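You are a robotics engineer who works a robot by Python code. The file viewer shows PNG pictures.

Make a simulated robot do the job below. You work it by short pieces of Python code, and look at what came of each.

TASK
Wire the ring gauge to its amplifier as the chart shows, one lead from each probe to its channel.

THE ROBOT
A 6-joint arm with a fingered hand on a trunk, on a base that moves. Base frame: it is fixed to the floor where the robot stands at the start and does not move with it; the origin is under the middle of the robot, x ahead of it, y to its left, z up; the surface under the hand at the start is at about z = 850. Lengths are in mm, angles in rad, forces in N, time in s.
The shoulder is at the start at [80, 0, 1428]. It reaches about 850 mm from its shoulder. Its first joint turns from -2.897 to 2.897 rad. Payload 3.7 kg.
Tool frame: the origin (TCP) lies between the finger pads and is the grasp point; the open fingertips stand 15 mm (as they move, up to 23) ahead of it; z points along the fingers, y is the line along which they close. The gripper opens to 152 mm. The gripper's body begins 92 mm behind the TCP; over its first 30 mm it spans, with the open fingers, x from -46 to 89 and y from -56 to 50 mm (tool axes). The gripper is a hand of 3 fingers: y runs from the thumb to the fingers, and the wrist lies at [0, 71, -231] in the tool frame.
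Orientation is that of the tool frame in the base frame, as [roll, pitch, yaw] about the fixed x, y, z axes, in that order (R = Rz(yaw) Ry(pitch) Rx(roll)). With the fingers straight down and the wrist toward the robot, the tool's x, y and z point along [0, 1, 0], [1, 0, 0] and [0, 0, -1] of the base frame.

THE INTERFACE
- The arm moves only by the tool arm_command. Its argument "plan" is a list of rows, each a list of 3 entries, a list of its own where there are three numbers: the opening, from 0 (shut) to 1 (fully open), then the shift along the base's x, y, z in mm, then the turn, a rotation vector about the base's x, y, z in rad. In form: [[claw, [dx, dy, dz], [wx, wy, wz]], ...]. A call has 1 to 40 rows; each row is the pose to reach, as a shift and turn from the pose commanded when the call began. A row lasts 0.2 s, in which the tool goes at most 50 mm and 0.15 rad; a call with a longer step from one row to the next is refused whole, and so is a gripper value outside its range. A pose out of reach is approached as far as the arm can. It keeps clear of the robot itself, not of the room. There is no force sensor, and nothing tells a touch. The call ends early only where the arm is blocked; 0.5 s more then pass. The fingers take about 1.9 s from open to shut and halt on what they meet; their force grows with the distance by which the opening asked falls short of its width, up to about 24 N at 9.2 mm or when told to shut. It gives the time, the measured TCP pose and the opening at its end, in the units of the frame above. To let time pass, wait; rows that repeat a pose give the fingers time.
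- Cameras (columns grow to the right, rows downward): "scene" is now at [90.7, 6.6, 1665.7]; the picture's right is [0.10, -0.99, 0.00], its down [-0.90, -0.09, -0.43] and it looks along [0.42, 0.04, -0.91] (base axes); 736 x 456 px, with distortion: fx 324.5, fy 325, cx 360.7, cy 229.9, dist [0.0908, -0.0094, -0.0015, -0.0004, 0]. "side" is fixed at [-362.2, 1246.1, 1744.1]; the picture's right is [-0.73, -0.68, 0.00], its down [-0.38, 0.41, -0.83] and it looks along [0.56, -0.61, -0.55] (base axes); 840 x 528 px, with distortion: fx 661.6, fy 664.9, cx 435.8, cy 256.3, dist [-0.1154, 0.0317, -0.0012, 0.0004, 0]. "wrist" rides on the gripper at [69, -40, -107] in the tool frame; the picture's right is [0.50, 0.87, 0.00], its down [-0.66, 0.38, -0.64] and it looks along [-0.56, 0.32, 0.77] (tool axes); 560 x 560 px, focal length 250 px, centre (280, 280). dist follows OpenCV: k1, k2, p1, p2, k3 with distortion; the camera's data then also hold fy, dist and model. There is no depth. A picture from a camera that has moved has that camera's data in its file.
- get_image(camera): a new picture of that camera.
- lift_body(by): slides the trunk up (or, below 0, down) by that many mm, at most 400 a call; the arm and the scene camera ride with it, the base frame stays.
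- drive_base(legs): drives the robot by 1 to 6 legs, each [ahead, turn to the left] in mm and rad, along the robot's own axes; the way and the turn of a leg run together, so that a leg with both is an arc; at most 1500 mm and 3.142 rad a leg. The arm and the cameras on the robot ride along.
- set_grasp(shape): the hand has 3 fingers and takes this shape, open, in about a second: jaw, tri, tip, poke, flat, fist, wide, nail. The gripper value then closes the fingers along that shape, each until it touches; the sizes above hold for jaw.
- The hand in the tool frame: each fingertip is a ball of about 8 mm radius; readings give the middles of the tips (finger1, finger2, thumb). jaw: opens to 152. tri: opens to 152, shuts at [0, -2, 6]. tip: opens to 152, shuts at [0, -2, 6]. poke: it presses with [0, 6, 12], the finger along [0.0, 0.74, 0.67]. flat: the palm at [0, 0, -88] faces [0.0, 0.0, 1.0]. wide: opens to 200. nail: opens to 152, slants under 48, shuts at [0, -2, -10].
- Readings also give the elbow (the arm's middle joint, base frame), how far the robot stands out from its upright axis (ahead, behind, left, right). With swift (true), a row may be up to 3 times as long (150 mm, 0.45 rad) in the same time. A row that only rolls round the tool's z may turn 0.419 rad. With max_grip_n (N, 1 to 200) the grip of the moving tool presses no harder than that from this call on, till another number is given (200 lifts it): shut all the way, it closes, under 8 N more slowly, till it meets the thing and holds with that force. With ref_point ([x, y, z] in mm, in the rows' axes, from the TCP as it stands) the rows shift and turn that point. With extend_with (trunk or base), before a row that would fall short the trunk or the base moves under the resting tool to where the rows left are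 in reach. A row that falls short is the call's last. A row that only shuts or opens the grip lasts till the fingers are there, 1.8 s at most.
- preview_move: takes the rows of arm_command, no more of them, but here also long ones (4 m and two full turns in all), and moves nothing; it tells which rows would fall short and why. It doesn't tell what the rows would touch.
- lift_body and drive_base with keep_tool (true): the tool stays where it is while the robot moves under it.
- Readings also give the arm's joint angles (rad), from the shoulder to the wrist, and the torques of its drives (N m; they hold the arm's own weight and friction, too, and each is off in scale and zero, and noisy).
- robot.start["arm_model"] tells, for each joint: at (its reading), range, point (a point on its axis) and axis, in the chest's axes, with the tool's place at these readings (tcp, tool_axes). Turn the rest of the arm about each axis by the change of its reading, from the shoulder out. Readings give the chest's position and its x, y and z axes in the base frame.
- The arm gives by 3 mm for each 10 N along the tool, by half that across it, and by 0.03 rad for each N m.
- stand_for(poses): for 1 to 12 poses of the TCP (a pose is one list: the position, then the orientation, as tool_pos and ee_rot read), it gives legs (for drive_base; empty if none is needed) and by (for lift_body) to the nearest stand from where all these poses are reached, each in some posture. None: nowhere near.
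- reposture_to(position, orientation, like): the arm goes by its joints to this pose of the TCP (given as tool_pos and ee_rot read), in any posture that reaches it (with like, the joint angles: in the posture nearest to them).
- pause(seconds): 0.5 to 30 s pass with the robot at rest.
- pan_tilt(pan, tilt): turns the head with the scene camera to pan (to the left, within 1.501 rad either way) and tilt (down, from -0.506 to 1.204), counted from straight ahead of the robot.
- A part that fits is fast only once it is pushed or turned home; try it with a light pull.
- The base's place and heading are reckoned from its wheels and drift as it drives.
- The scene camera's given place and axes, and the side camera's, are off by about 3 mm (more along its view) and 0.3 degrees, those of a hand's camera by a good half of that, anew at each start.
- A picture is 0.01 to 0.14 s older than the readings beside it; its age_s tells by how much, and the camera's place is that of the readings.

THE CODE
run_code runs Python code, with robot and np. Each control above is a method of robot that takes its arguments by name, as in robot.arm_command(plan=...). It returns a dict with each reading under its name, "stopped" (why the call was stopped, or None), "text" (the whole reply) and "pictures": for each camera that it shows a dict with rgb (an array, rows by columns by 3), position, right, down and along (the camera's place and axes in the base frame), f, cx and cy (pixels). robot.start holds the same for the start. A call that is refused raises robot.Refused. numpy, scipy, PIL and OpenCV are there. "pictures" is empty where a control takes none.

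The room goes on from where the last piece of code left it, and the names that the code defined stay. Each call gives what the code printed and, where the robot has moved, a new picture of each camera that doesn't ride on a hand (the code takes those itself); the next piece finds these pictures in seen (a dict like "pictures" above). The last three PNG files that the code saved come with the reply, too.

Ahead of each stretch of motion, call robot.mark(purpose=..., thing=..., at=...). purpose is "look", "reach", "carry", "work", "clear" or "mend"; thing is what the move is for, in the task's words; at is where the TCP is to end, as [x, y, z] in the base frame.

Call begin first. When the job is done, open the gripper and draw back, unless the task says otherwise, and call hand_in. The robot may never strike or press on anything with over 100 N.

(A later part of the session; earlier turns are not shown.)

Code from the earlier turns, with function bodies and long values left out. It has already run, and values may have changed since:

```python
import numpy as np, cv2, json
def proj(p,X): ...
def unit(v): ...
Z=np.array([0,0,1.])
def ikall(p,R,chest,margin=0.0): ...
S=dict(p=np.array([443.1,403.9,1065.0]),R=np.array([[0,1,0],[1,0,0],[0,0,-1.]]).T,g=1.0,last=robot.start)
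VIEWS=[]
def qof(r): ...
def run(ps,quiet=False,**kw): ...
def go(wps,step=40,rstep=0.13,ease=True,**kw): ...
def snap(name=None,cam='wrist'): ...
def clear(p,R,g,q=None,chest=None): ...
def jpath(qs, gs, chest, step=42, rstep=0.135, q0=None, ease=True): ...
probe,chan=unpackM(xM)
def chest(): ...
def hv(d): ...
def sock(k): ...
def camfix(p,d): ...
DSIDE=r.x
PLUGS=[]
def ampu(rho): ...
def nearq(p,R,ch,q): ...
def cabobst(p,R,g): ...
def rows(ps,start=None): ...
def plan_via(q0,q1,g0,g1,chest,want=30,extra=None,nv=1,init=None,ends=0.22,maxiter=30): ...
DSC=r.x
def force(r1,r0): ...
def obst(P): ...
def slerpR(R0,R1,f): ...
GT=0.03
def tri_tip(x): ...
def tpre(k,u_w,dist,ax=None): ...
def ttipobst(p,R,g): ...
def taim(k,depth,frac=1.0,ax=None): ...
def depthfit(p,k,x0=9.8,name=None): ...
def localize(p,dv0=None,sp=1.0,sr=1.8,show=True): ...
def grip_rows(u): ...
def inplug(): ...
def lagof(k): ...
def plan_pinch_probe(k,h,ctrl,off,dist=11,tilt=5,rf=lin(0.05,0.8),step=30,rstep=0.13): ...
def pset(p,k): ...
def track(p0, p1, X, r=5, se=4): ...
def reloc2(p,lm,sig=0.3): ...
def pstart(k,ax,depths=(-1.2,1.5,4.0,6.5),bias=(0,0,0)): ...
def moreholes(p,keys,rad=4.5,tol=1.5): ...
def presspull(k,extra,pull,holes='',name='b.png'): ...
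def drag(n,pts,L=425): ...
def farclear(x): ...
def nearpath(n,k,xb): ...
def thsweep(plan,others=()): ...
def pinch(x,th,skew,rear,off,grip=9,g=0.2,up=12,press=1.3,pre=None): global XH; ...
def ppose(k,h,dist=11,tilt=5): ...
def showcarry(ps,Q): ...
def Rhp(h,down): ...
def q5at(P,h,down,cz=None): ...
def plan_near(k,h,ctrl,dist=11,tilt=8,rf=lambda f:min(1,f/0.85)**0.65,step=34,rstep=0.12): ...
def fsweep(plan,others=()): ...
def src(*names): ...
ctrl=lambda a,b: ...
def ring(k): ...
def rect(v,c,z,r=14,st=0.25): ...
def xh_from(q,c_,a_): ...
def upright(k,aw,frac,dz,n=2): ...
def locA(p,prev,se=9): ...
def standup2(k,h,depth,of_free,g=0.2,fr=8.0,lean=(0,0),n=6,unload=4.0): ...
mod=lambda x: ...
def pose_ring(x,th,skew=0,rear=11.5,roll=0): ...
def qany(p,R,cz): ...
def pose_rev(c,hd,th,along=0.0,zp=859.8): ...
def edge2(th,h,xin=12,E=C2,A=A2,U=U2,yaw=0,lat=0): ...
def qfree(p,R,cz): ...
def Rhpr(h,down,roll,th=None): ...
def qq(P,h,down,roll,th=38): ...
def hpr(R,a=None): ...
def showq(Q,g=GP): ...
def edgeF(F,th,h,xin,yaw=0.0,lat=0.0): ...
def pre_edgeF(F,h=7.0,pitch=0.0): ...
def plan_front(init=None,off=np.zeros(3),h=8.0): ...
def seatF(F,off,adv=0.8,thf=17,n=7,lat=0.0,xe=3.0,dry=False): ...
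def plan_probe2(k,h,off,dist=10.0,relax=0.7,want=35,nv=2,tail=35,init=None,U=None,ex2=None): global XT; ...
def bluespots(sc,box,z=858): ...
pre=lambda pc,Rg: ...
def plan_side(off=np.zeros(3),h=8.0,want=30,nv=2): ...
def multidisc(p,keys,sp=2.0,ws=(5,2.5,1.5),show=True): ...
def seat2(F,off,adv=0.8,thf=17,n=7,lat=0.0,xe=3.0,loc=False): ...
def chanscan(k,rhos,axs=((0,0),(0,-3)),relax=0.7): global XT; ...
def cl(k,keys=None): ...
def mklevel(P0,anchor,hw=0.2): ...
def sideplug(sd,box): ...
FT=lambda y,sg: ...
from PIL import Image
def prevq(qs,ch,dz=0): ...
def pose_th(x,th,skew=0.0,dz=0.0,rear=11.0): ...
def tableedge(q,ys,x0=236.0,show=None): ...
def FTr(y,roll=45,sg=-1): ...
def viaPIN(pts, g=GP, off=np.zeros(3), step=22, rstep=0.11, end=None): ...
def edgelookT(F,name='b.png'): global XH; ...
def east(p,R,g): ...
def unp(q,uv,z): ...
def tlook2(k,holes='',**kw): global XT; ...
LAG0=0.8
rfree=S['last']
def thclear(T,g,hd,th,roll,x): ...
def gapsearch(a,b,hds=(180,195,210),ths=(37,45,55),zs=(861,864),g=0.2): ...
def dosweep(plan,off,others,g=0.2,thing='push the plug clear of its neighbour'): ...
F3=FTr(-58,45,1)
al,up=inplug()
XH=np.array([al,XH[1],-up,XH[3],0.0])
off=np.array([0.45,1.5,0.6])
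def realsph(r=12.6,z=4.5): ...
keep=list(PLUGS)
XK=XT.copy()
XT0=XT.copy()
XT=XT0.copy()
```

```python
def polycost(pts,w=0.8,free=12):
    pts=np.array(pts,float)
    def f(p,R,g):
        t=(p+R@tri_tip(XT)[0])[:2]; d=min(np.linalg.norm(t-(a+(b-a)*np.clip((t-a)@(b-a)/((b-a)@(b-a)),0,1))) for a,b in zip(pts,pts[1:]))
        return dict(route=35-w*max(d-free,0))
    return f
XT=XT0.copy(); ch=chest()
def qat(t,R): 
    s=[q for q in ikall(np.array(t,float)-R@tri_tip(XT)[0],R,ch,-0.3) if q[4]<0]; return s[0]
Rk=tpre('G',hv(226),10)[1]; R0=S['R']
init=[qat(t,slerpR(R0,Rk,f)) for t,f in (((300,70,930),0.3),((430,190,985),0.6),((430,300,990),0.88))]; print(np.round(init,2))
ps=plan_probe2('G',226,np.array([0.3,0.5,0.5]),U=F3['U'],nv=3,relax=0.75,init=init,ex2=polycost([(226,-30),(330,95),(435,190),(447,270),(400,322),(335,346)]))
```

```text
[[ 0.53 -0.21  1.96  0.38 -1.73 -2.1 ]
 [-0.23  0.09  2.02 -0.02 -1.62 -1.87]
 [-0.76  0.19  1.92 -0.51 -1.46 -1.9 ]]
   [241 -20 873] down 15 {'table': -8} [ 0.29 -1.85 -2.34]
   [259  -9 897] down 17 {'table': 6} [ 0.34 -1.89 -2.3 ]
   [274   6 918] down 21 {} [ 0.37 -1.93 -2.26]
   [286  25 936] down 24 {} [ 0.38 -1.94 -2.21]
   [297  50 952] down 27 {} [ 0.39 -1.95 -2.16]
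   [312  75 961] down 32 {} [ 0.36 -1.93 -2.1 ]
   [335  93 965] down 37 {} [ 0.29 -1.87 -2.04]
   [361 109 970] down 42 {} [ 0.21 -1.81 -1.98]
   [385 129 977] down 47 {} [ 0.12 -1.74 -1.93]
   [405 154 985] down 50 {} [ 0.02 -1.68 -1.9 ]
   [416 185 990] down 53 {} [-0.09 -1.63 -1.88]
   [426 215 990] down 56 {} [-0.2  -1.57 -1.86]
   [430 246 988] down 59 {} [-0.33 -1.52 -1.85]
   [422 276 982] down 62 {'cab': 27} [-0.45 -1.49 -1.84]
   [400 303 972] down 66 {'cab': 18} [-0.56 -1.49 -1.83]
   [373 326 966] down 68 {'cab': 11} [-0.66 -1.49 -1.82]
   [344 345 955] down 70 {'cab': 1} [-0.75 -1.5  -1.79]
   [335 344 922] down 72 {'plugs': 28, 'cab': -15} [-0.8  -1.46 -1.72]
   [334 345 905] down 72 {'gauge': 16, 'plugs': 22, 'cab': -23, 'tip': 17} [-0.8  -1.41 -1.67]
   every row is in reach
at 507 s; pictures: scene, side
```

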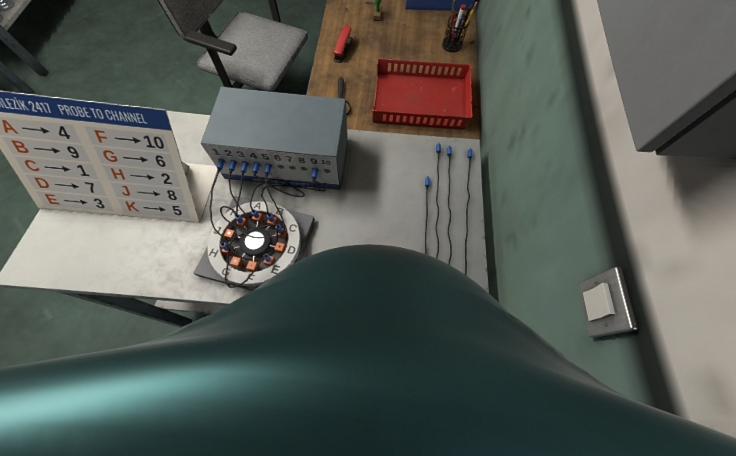

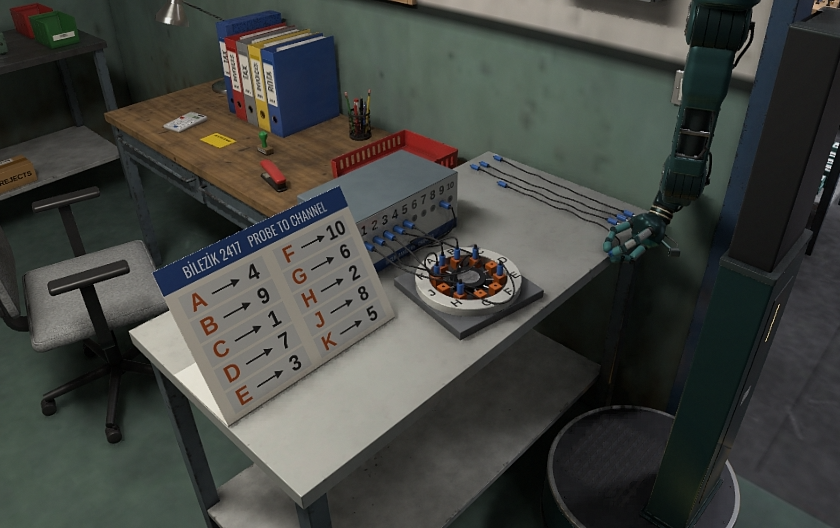

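```python
def plan_probe3(k,h,off,U,route,inits,dist=10.0,relax=0.75,want=35,tail=35,dxy=(0,0),w=1.5):
    global XT
    g=grip_rows(U); XT=XT0*[0.4,0.4,1,relax,relax]
    pk,Rk=tpre(k,hv(h),dist); pk=pk-off+np.r_[dxy,0]; ch=chest()
    ql=[]; qq_=qof(S['last'])
    for p_,R_,_ in g: qq_=nearq(p_,R_,ch,qq_); ql.append(qq_)
    qu=nearq(g[-1][0]+[-1,6,26],S['R'],ch,qq_)
    q1=[s for s in ikall(pk,Rk,ch) if s[4]<0][0]; qt=nearq(pk+Z*tail,Rk,ch,q1); pc=polycost(route,w,8) if route else (lambda *a:{})
    init=[qat(t,slerpR(S['R'],Rk,f)) for t,f in inits]
    ex=lambda p,R,g:{**cabobst(p,R,g),'tip':ttipobst(p,R,g)['tip']+8,'face':(600-p[0])*0.42,**pc(p,R,g)}
    v=plan_via(qu,qt,GT,GT,ch,want=want,nv=len(init),extra=ex,ends=0.15,init=init)
    keep=S['g']; S['g']=GT; ps,Q=jpath([qu]+v+[qt,q1],[GT]*(len(v)+3),ch,q0=ql[-1],step=42,rstep=0.14); S['g']=keep; ps[-1]=(pk,Rk,GT)
    for (p_,R_,g_),q_ in zip(ps,Q):
        t=p_+R_@tri_tip(XT)[0]; print('  ',t.round().astype(int),'down %d'%np.degrees(np.arcsin(-R_[2,2])),{a:int(b) for a,b in {**clear(p_,R_,GT,q_,ch),**ex(p_,R_,GT)}.items() if b<30},q_[3:].round(2))
    ps=g+ps; print('  ',robot.preview_move(plan=rows(ps))['text'].split('\n')[0]); return ps
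ps=plan_probe3('G',226,np.array([0.3,0.5,0.5]),F3['U'],[(222,-30),(340,85),(455,185),(462,255),(410,315),(335,346)],(((320,70,945),0.3),((452,190,985),0.6),((435,290,985),0.88)))
```

```text
[225 -17 878] down 13 {'table': 7} [ 0.26 -1.9  -2.34]
   [241 -21 892] down 17 {'table': 8} [ 0.3  -1.92 -2.3 ]
   [263 -12 909] down 20 {'table': 21, 'route': 23} [ 0.36 -1.91 -2.26]
   [283   6 927] down 22 {'route': 22} [ 0.42 -1.89 -2.22]
   [299  32 946] down 23 {} [ 0.47 -1.88 -2.18]
   [312  64 962] down 24 {} [ 0.5  -1.85 -2.12]
   [336  91 970] down 29 {} [ 0.44 -1.8  -2.02]
   [369 110 975] down 34 {} [ 0.34 -1.73 -1.92]
   [401 128 983] down 39 {} [ 0.22 -1.67 -1.83]
   [428 152 994] down 42 {} [ 0.1  -1.61 -1.77]
   [ 443  180 1003] down 45 {} [-0.02 -1.56 -1.75]
   [ 448  207 1007] down 48 {} [-0.13 -1.53 -1.75]
   [ 452  231 1007] down 52 {} [-0.24 -1.51 -1.77]
   [ 449  255 1004] down 55 {} [-0.35 -1.49 -1.79]
   [432 282 995] down 60 {} [-0.47 -1.48 -1.8 ]
   [406 309 985] down 63 {} [-0.57 -1.48 -1.8 ]
   [376 332 975] down 66 {'cab': 20} [-0.66 -1.49 -1.79]
   [345 348 959] down 69 {'cab': 5} [-0.75 -1.5  -1.78]
   [335 344 923] down 72 {'plugs': 29, 'cab': -15} [-0.8  -1.47 -1.73]
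   [334 345 905] down 72 {'gauge': 16, 'plugs': 22, 'cab': -23, 'tip': 17} [-0.8  -1.41 -1.67]
   every row is in reach
at 507 s; pictures: scene, side
```

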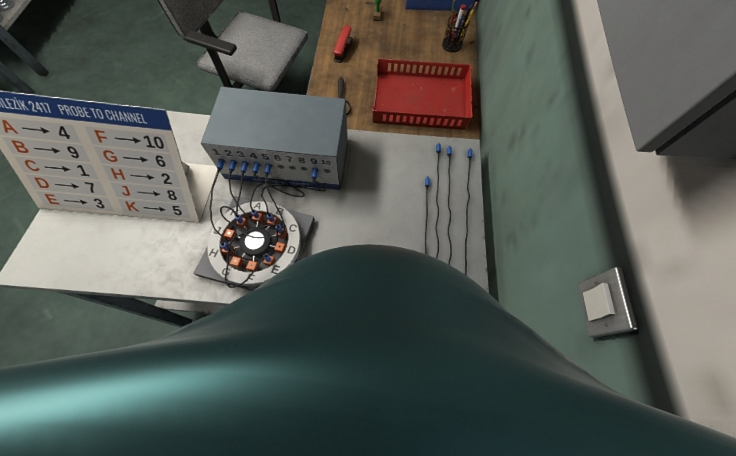

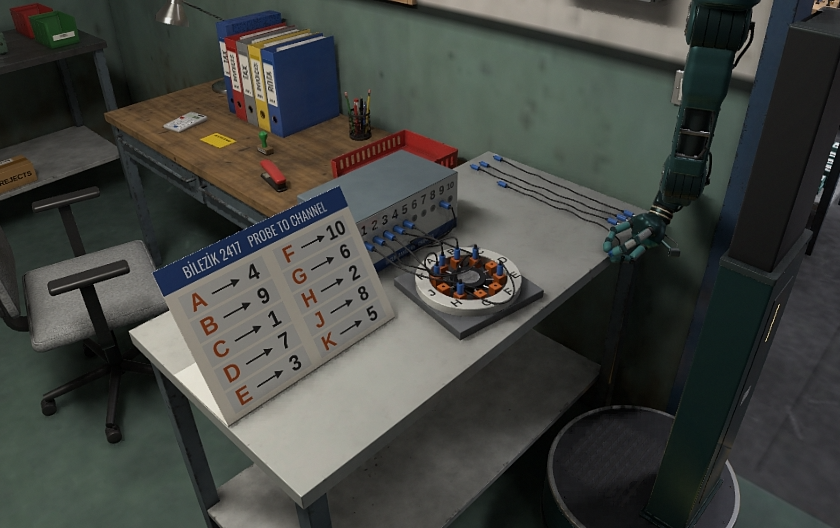

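```python
def cordcheck(ks,pad=34):
    for cam,D,nm in (('scene',DSC,'a.png'),('side',DSIDE,'b.png')):
        v=camfix(snap(cam=cam),D); u=proj(v,np.array([probe[k] for k in ks])); c=u.mean(0).round().astype(int); s=15
        im=np.clip((v['rgb'].astype(float)/255)**0.6*255,0,255).astype(np.uint8)[c[1]-pad:c[1]+pad,c[0]-pad:c[0]+pad]
        im=np.array(Image.fromarray(im).resize((2*pad*s,2*pad*s),Image.BICUBIC))
        for k in ks:
            for h in range(0,41,10):
                uv=(proj(v,(probe[k]+Z*h)[None])[0]-c+pad+0.5)*s; cv2.circle(im,tuple(uv.astype(int)),4,(0,255,0),-1)
        Image.fromarray(im).save(nm)
cordcheck('GF')
```

```text
at 507 s; pictures: a.png, b.png
```

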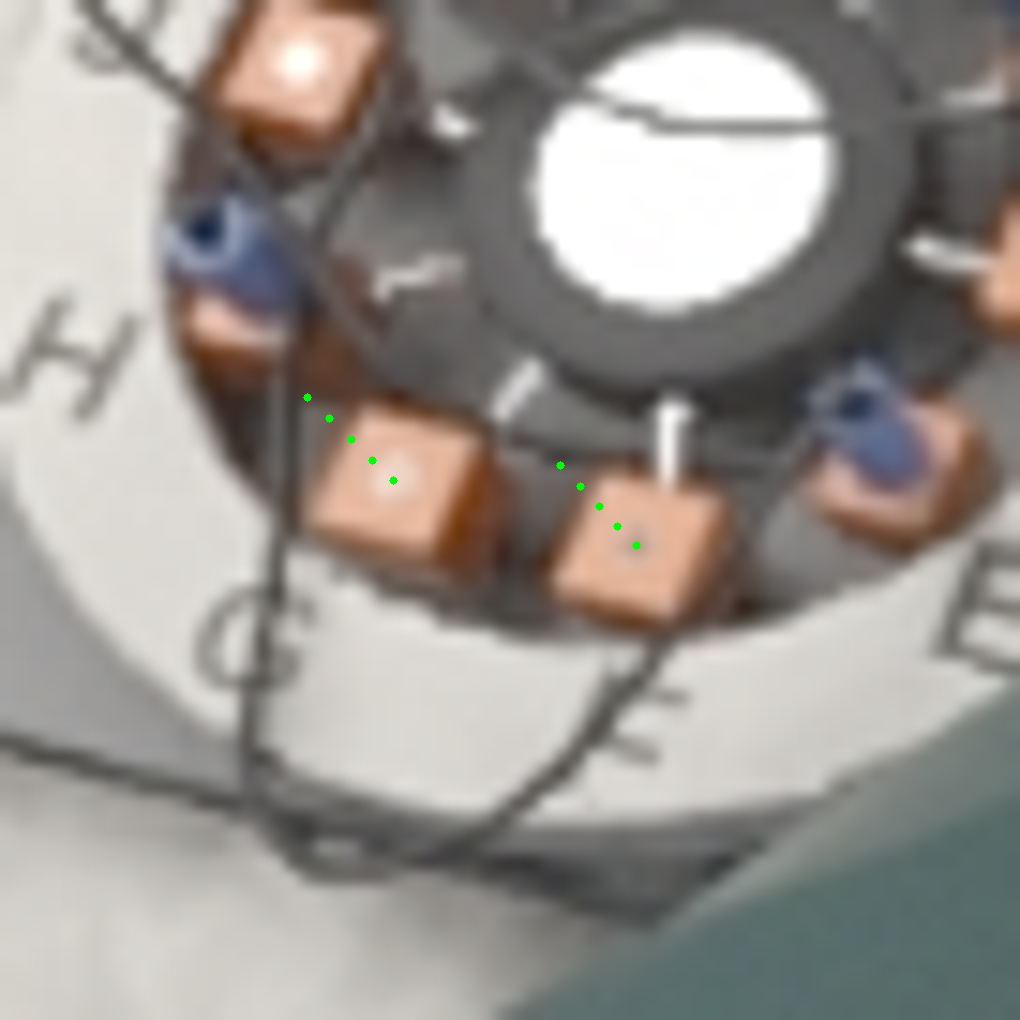

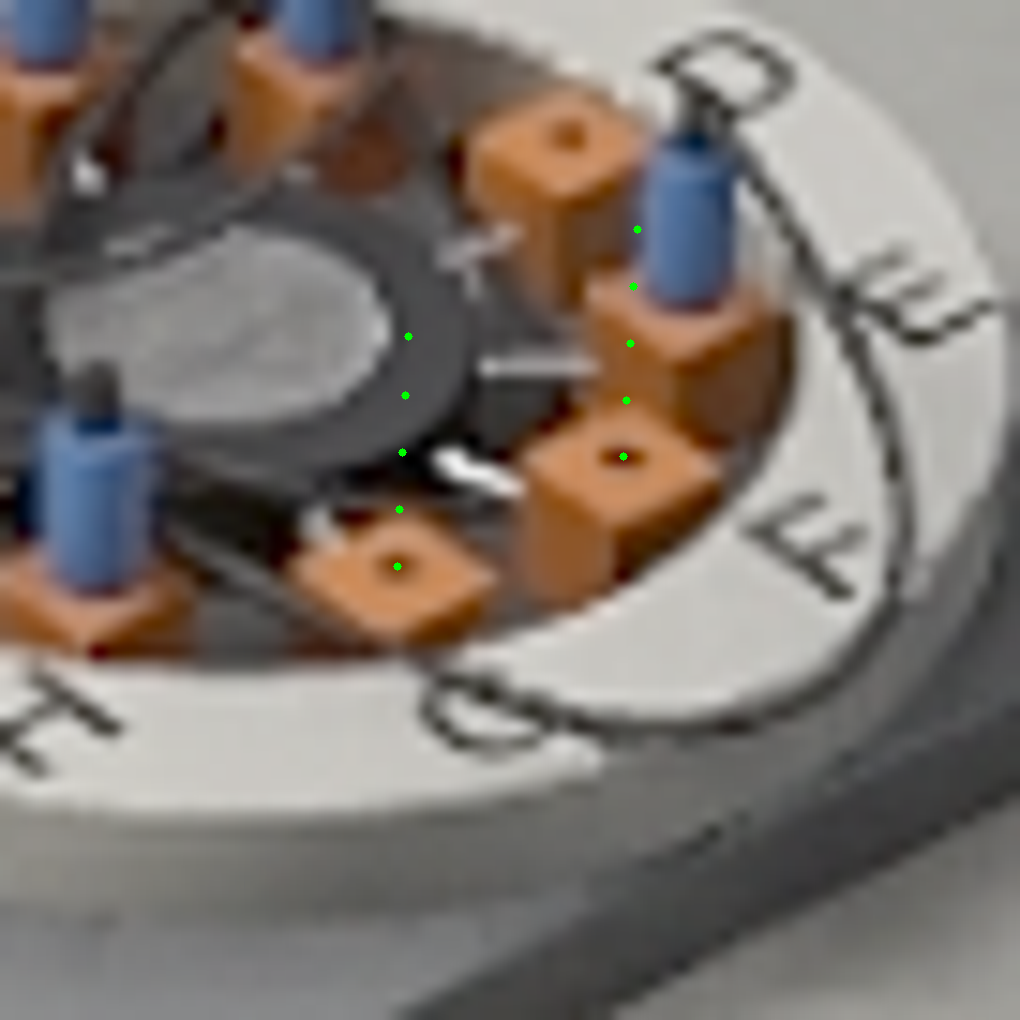

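```python
robot.mark(purpose='carry',thing='near plug of the lead to probe G',at=ps[-1][0].tolist())
r=run(ps,max_grip_n=18); print(r['fingertips'])
d,aw=tlook2('G','GJ')
Image.fromarray(VIEWS[-1]['rgb']).resize((1120,1120),Image.LANCZOS).save('c.png')
```

```text
t 512.6 tcp [333.5 346.2 930.3] err [ 0.08  2.32 -2.06] rot mrad [3.24 4.47 0.38] gap 13.0 q [-1.15  0.13  1.67 -0.79 -1.4  -1.67] chest 1449.0 stopped None
[[10.7, 5.9, 5.4], [-11.1, 7.2, 4.9], [-0.1, -11.4, 5.1]]
  loc ['F', 'J'] dv [-0.13  1.18  0.19  0.45  0.12  0.2 ] maxres 0.02
    G [294.2 224.9] [2.16 1.39]
  reloc [-0.14  1.21  0.09  0.47 -0.14  0.09] 2.129599821382101
  tripod centre [-0.59  0.64] (tips [-0.58  0.88] ) from rear 13.1 tilt to f1 17.1 side -0.7 tip [ 4.94  4.16 26.26] [38, 23, 15] mad 0.17 score 65 rim res -0.02
  tip-hole lateral [0.29 2.43 0.  ] depth -8.78 tilt 1.2 deg [-0.01  0.02 -1.  ] | tcp-cmd [ 0.92  2.01 -0.86]
at 513 s; pictures: scene, side, b.png, c.png
```

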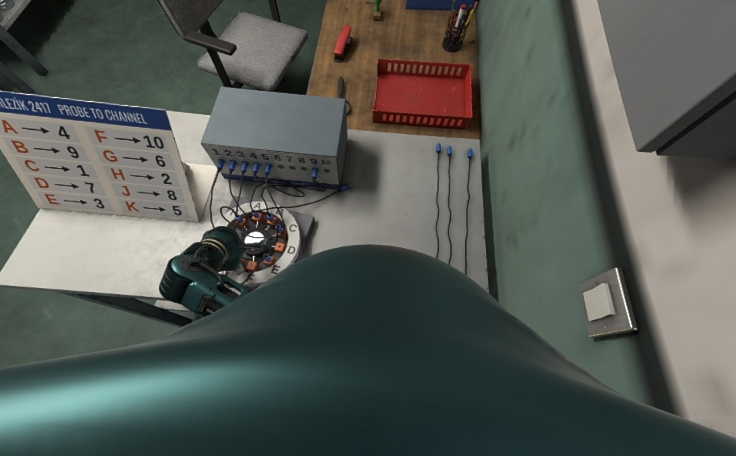

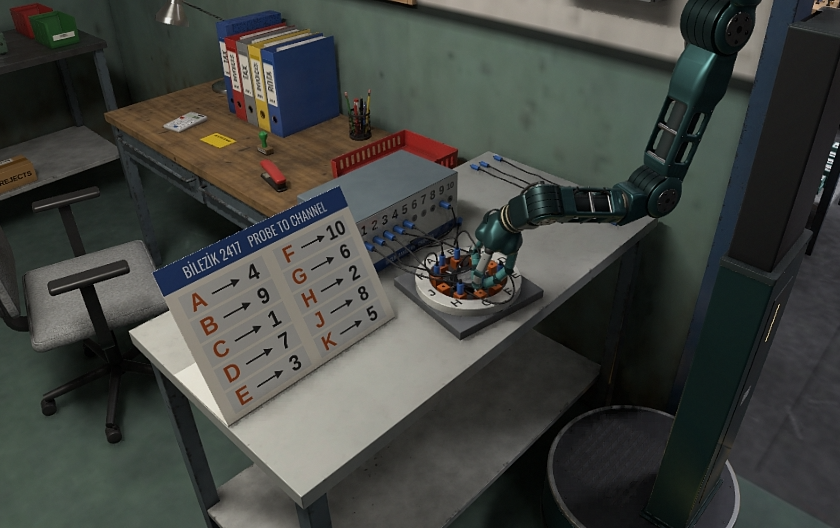

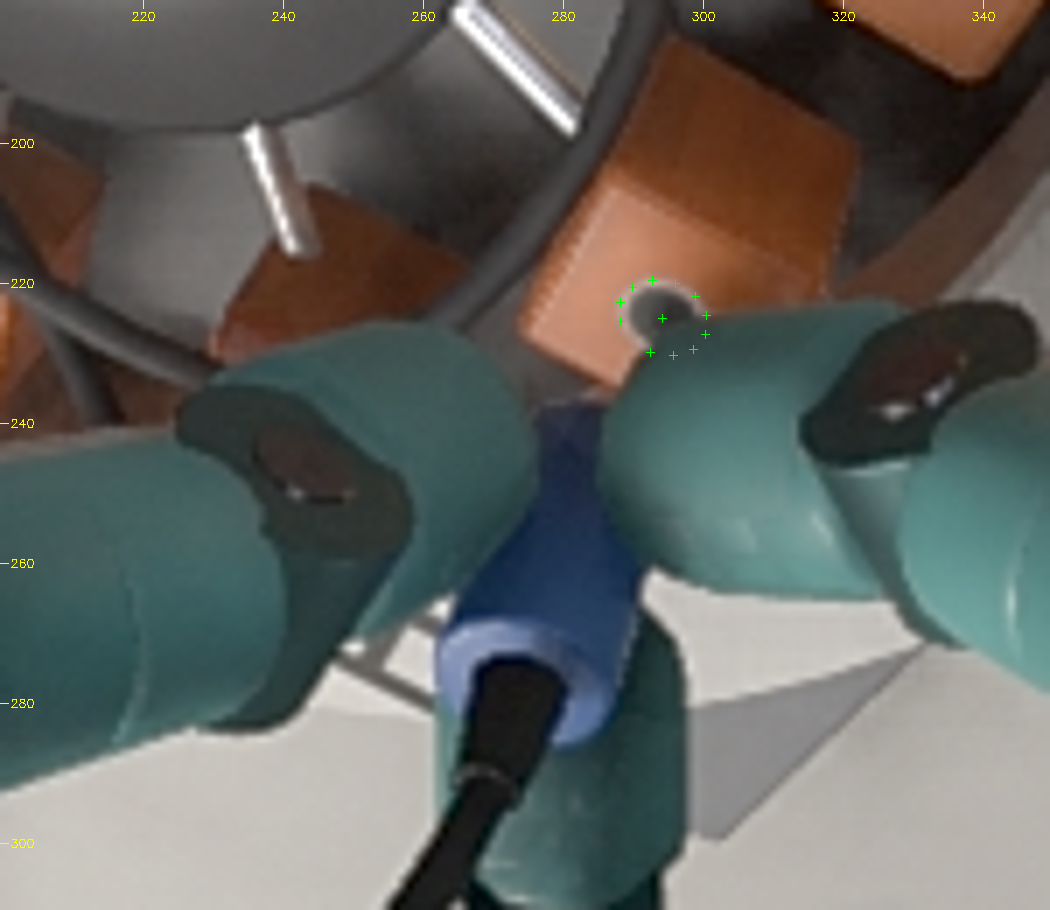

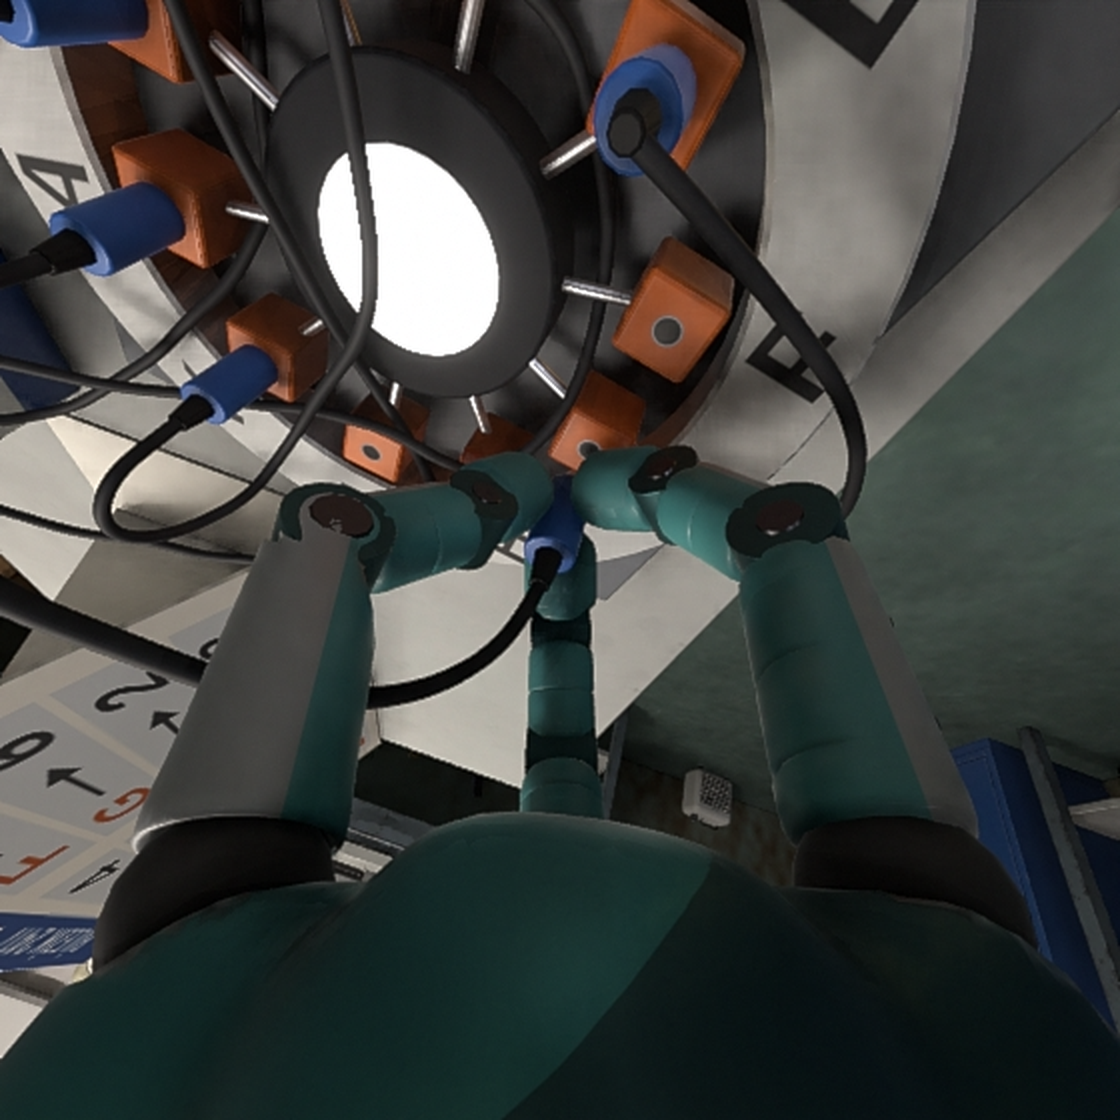

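```python
pn,Rn=taim('G',-3.0,frac=0.7); pn=pn+np.array([0,1.0,-0.6])*0
robot.mark(purpose='carry',thing='near plug of the lead to probe G',at=pn.tolist())
r=go([(pn,Rn,GT)],step=6,rstep=0.06,ease=False); d,aw=tlook2('G','J')
```

```text
t 513.4 tcp [334.1 343.6 925.3] err [ 1.11  1.78 -1.3 ] rot mrad [ 1.95  1.27 -0.75] gap 13.0 q [-1.16  0.13  1.64 -0.81 -1.4  -1.66] chest 1449.0 stopped None
  loc ['F'] dv [ 0.63 -0.12 -0.09 -0.07 -0.25 -0.11] maxres 0.01
    J [180.1 233. ] [ 1.04 -0.33]
  reloc [ 0.65 -0.65  0.94  0.22 -0.55 -0.57] 0.06088518177415381
  tripod centre [-0.67  0.39] (tips [-0.58  0.88] ) from rear 13.1 tilt to f1 15.8 side -0.4 tip [ 4.47  3.55 26.37] [41, 28, 15] mad 0.16 score 71 rim res 0.04
  tip-hole lateral [0.68 0.83 0.  ] depth -3.01 tilt 1.7 deg [ 0.02  0.02 -1.  ] | tcp-cmd [ 0.75  2.53 -0.96]
at 513 s; pictures: scene, side, b.png
```

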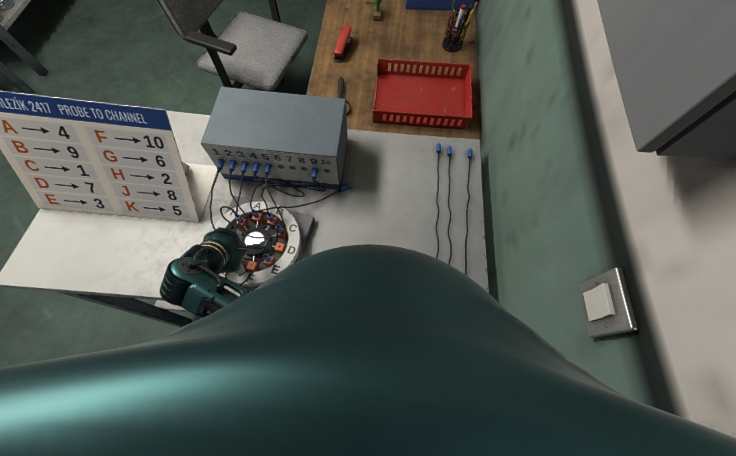

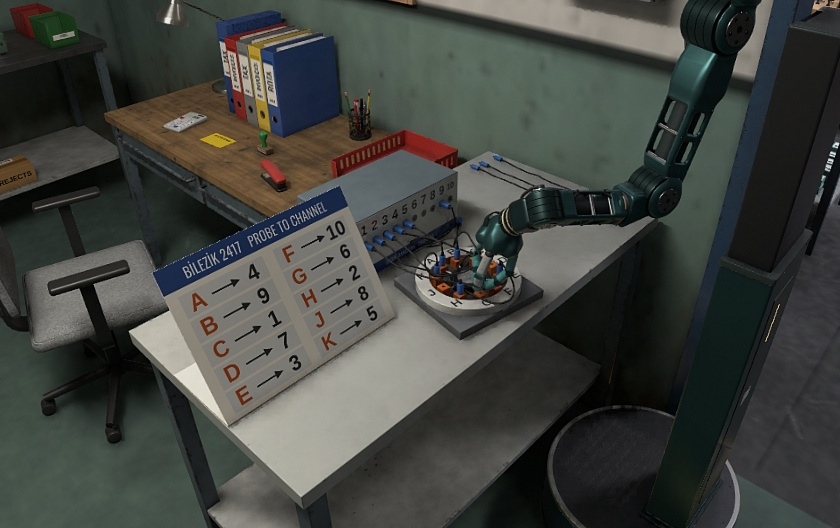

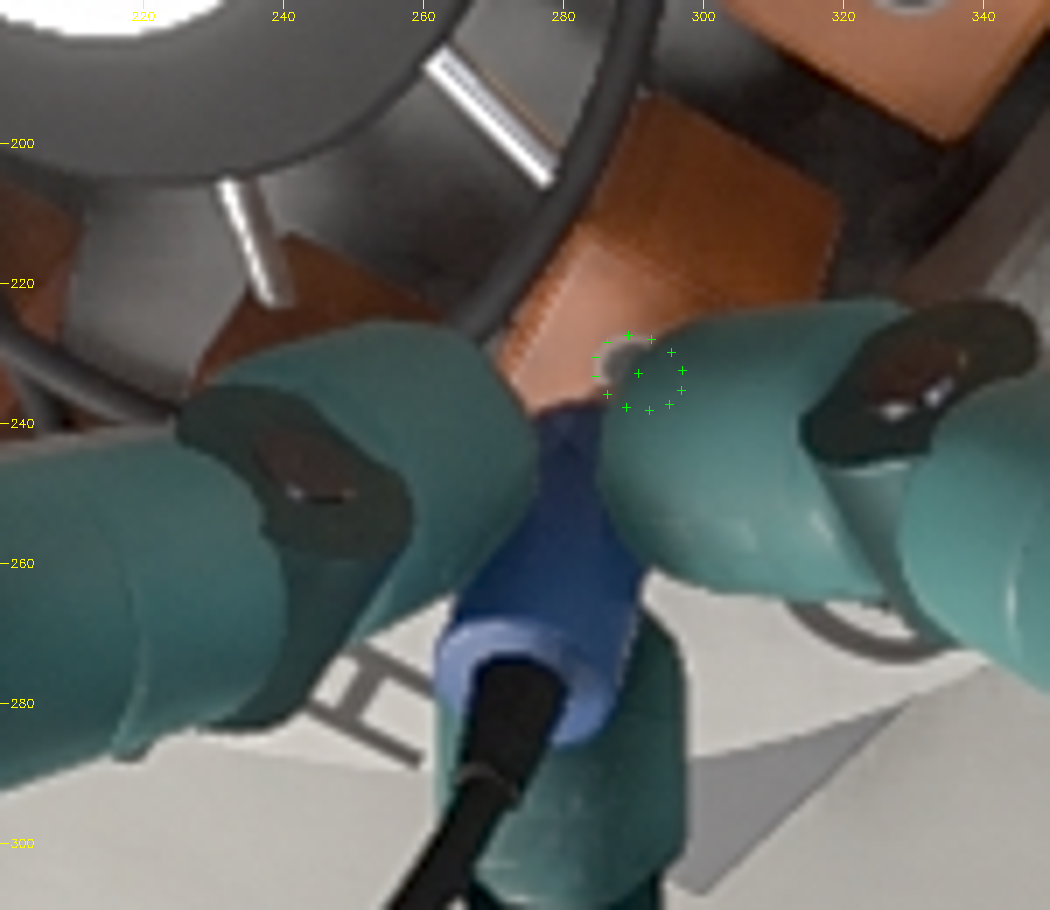

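```python
XT=XT+np.array([0.04,0.12,0,0.011,0.007])
def insert1(k,depth=12.0,holes='',frac=0.3,bias=np.zeros(3)):
    global rfree,LAG0
    rfree=S['last']; LAG0=lagof(k); c,ax=sock(k)
    pa,Ra=taim(k,-1.0,frac=frac); pb,Rb=taim(k,depth,frac=frac)
    robot.mark(purpose='work',thing='push plug into '+('probe ' if isinstance(k,str) else 'channel ')+str(k),at=(pb+ax*(10-depth)).tolist())
    r=go([(pa+bias,Ra,GT),(pb+bias,Rb,GT)],step=4.0,ease=False); print('  force',force(r,rfree),'lag %.1f'%(lagof(k)-LAG0))
    d,aw=tlook2(k,holes)
    try: depthfit(VIEWS[-1],k,x0=float(np.clip(d@ax,3,10)))
    except Exception as e: print(e)
    print(S['last']['fingertips']); return d,aw
d,aw=insert1('G',10.0,'J')
```

```text
t 514.6 tcp [333.3 343.1 916.2] err [0.56 1.82 2.56] rot mrad [10.72 -1.51 -0.  ] gap 13.1 q [-1.15  0.13  1.61 -0.81 -1.37 -1.63] chest 1449.8 stopped None
  force [ 1.97  0.61 -8.9 ] lag 3.9
  loc ['F'] dv [-1.55 -0.16  0.02 -0.06  0.56  0.29] maxres 0.03
    J [173.1 240.7] [-0.76  3.77]
  reloc [-1.55 -0.16  0.02 -0.06  0.56  0.29] 0.027733715287524774
  tripod centre [-0.77  0.88] (tips [-0.56  1.83] ) from rear 13.8 tilt to f1 17.2 side -3.0 tip [ 4.16  5.03 25.47] [39, 24, 17] mad 0.19 score 65 rim res -0.00
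  tip-hole lateral [-1.67  0.5   0.  ] depth 5.13 tilt 2.7 deg [-0.03  0.03 -1.  ] | tcp-cmd [0.36 2.22 3.15]
  socket G depth 5.22 tilt [0.9 1.4] off [-0.08 -0.01] [44, 22, 16] mad 0.20
[[10.8, 6.0, 4.6], [-11.0, 7.6, 4.5], [-0.2, -10.1, 5.7]]
at 515 s; pictures: scene, side, b.png
```

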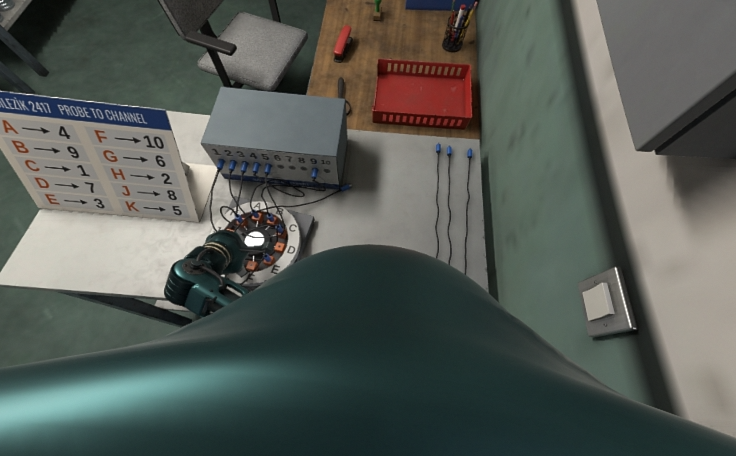

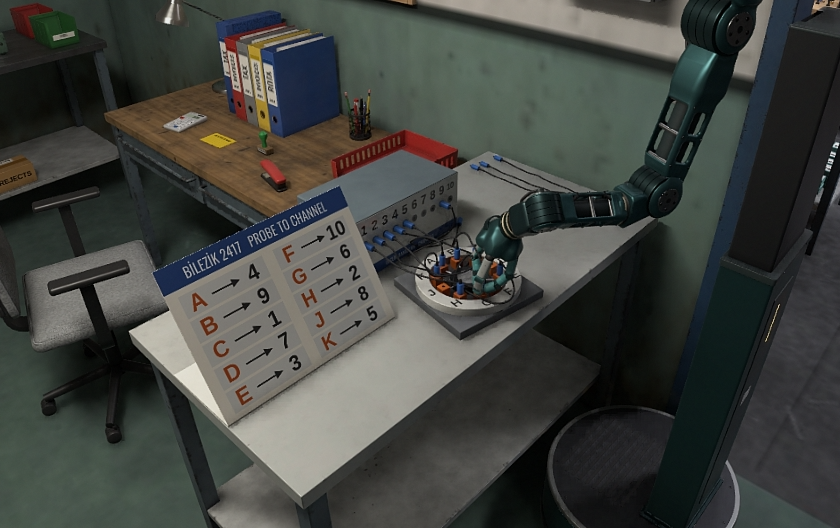

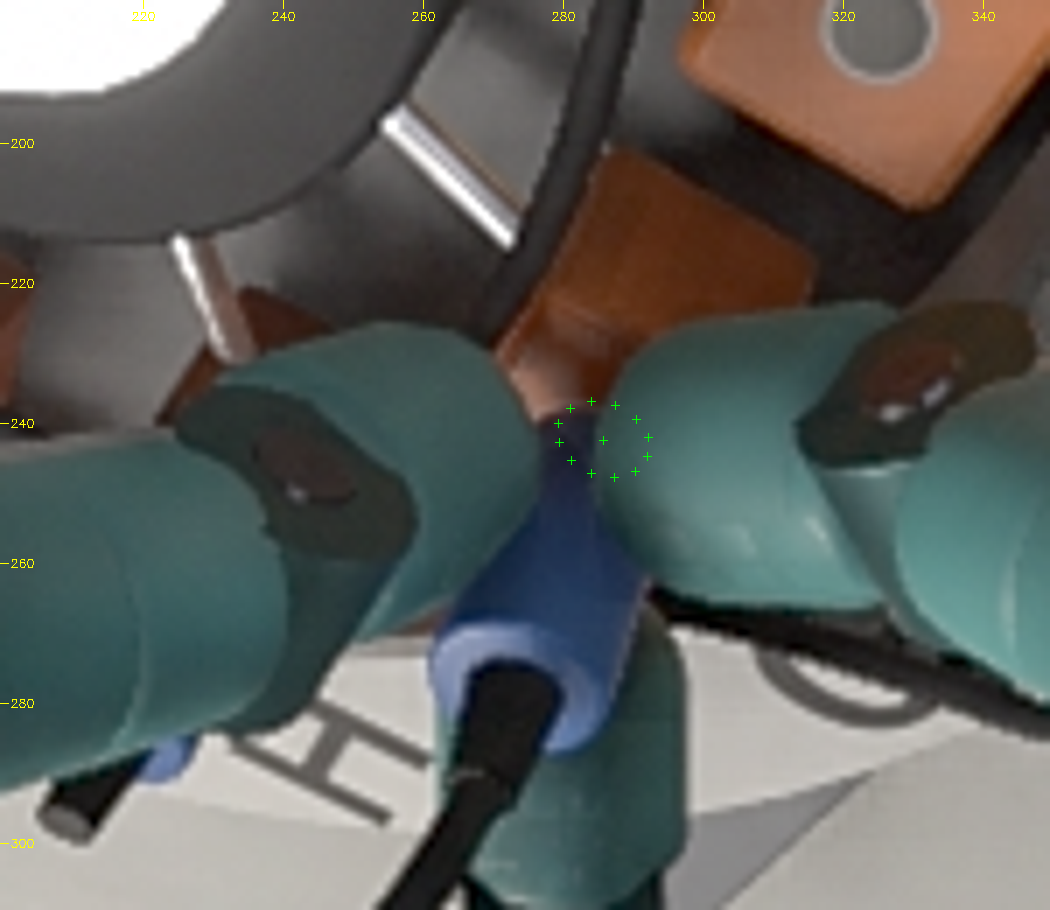

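```python
def push2(k,adv,shift=(0,0,0),holes='',step=4.2):
    c,ax=sock(k); r=go([(S['p']+np.array(shift,float)+ax*adv,S['R'],GT)],step=step,ease=False); print('  force',force(r,rfree),'lag %.1f'%(lagof(k)-LAG0))
    d,aw=tlook2(k,holes)
    try: depthfit(VIEWS[-1],k,x0=float(np.clip(d@ax,3,10)))
    except Exception as e: print(e)
    tp,tR=S['true']; print('  tips over face',[round(-(tp+tR@np.array(f)-c)@ax,1) for f in r['fingertips']]); return d,aw
d,aw=push2('G',6.5,holes='JD')
```

```text
t 515.3 tcp [334.  342.5 911. ] err [1.26 1.22 3.86] rot mrad [10.72 -1.51 -0.  ] gap 13.3 q [-1.15  0.13  1.59 -0.81 -1.36 -1.62] chest 1449.8 stopped None
  force [  2.66   0.96 -12.33] lag 5.2
  loc ['F'] dv [-1.18  0.59  0.39  0.28  0.42  0.21] maxres 0.02
    J [170.7 244.4] [-0.6   1.65]
    D [210.5 -82.8] [-1.78  0.62]
  reloc [-1.02  0.52 -0.73 -0.27  1.29 -1.53] 1.6174474612961376
  tripod centre [-1.08  0.96] (tips [-0.93  1.62] ) from rear 13.9 tilt to f1 17.4 side -2.8 tip [ 3.94  5.07 25.41] [38, 23, 16] mad 0.19 score 65 rim res 0.01
  tip-hole lateral [-1.14  0.62  0.  ] depth 10.16 tilt 2.5 deg [-0.03  0.03 -1.  ] | tcp-cmd [0.87 2.1  4.52]
  socket G depth 10.23 tilt [-0.07  1.11] off [-0.07 -0.01] [41, 21, 16] mad 0.21
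  tips over face [np.float64(8.2), np.float64(13.2), np.float64(12.0)]
at 515 s; pictures: scene, side, b.png
```

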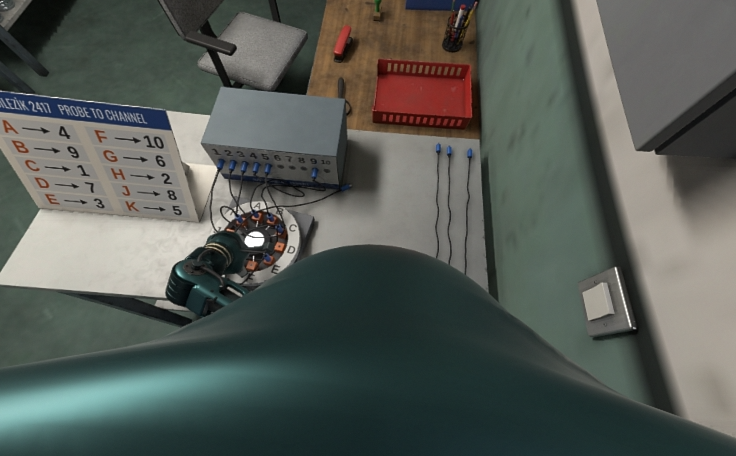

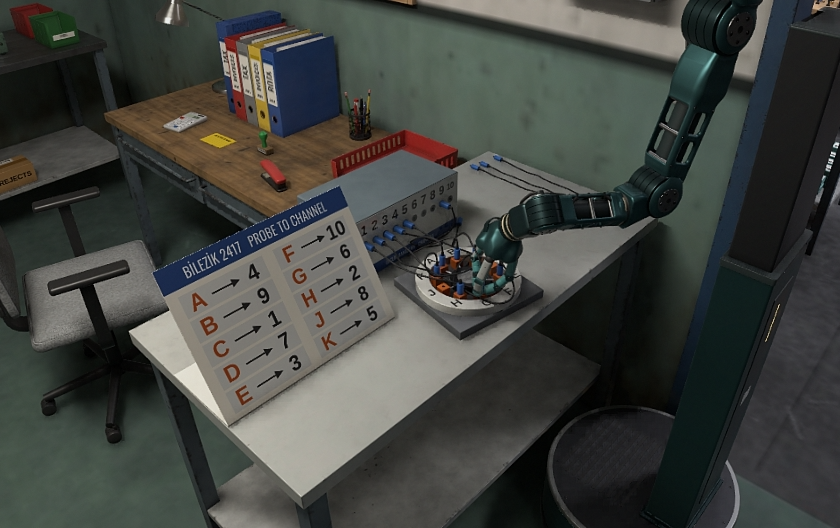

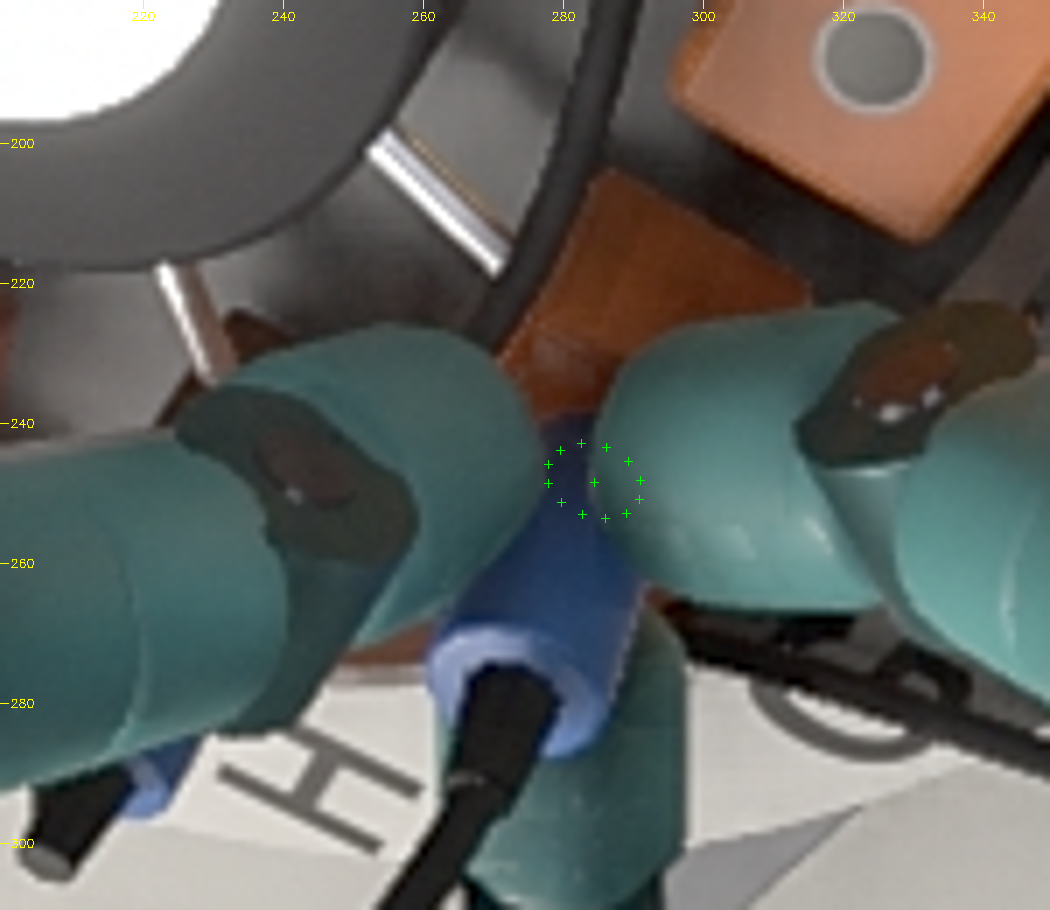

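```python
dd=presspull('G',1.8,2.0,holes=''); print(S['last']['fingertips'])
```

```text
t 516.6 tcp [333.5 343.3 911.6] err [ 0.76  2.02 -2.7 ] rot mrad [ 0.09  5.86 -1.78] gap 13.0 q [-1.16  0.13  1.6  -0.81 -1.37 -1.63] chest 1449.5 stopped None
  force [-0.42 -1.14  4.32] lag -1.4
  loc ['F'] dv [-0.72 -0.12 -0.01 -0.05  0.25  0.14] maxres 0.01
  socket G depth 9.59 tilt [1.24 1.32] off [-0.06  0.  ] [40, 30, 17] mad 0.21
[[11.2, 6.6, 4.8], [-11.0, 7.6, 4.5], [-0.2, -10.1, 5.7]]
at 517 s; pictures: scene, side, b.png
```

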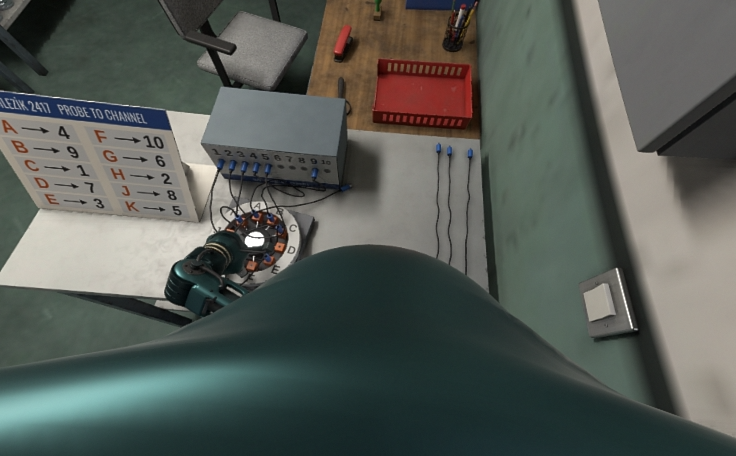

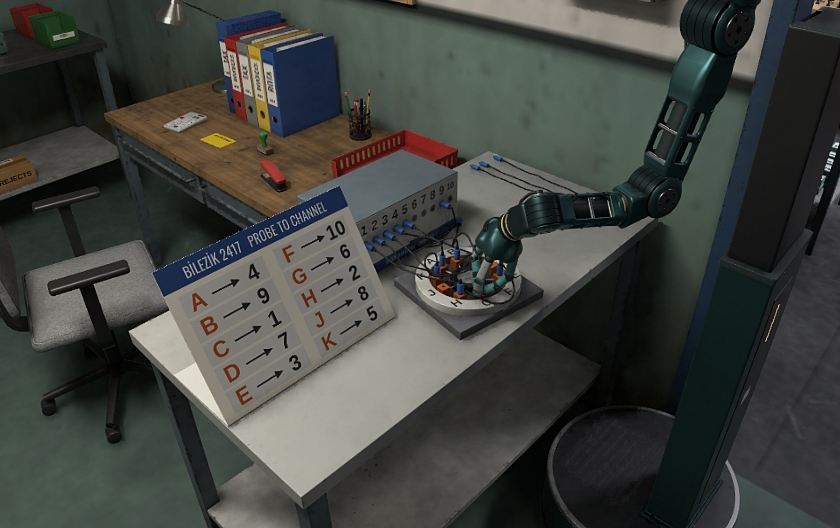

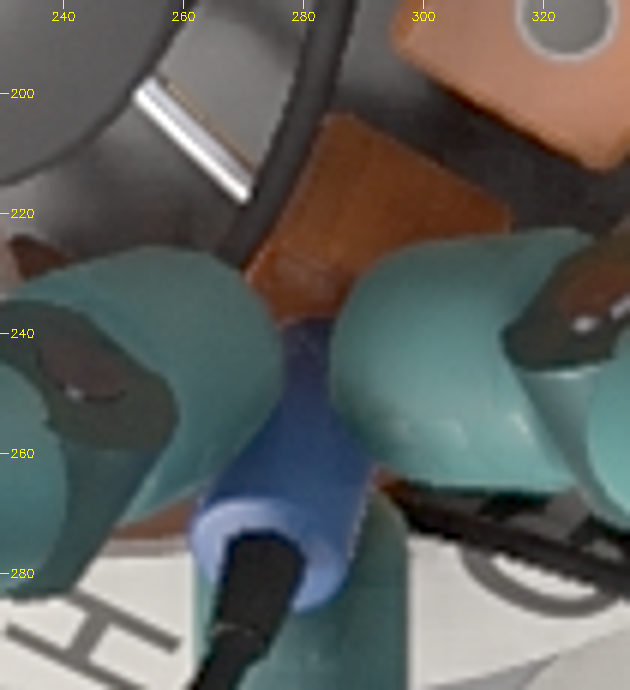

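```python
p0=S['p']-Z*1.0; R=S['R']; dirn=unit(R[:,2]-Z*0.5)
ps=[(p0+Z*0.5,R,0.1),(p0-dirn*4,R,0.14),(p0-dirn*22,R,0.2),(p0-dirn*45,R,0.22)]
robot.mark(purpose='clear',thing='plug in probe G',at=ps[-1][0].tolist())
r=run(ps,max_grip_n=8); PLUGS.append('G')
p=snap(); localize(p)
try: moreholes(p,'J',tol=2.0)
except Exception as e: print(e)
depthfit(p,'G',x0=9.8)
im=np.clip((p['rgb'].astype(float)/255)**0.7*255,0,255).astype(np.uint8); Image.fromarray(im).resize((1120,1120),Image.LANCZOS).save('c.png')
sc=camfix(snap(cam='scene'),DSC); Image.fromarray(np.clip((sc['rgb'][150:270,230:380].astype(float)/255)**0.7*255,0,255).astype(np.uint8)).resize((1350,1080),Image.LANCZOS).save('a.png'); bluespots(sc,(335,180,360,196))
sd=camfix(snap(cam='side'),DSIDE); Image.fromarray(np.clip((sd['rgb'][190:300,390:530].astype(float)/255)**0.7*255,0,255).astype(np.uint8)).resize((1400,1100),Image.LANCZOS).save('b.png')
```

```text
t 517.9 tcp [327.  336.3 956.2] err [ 0.66  1.14 -1.22] rot mrad [ 4.53  2.86 -1.26] gap 34.3 q [-1.17  0.12  1.78 -0.8  -1.5  -1.75] chest 1449.7 stopped None
  loc ['F', 'J'] dv [-1.32 -0.74  0.23 -0.13  0.47  0.25] maxres 0.05
  reloc [-1.32 -0.74  0.23 -0.13  0.47  0.25] 0.052110232073005136
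  socket G depth 9.17 tilt [0.47 2.14] off [0.04 0.06] [61, 18, 9] mad 0.21
   [343.9 187.5] [603.5 103. ] hd -63 45
at 518 s; pictures: scene, side, c.png, a.png, b.png
```

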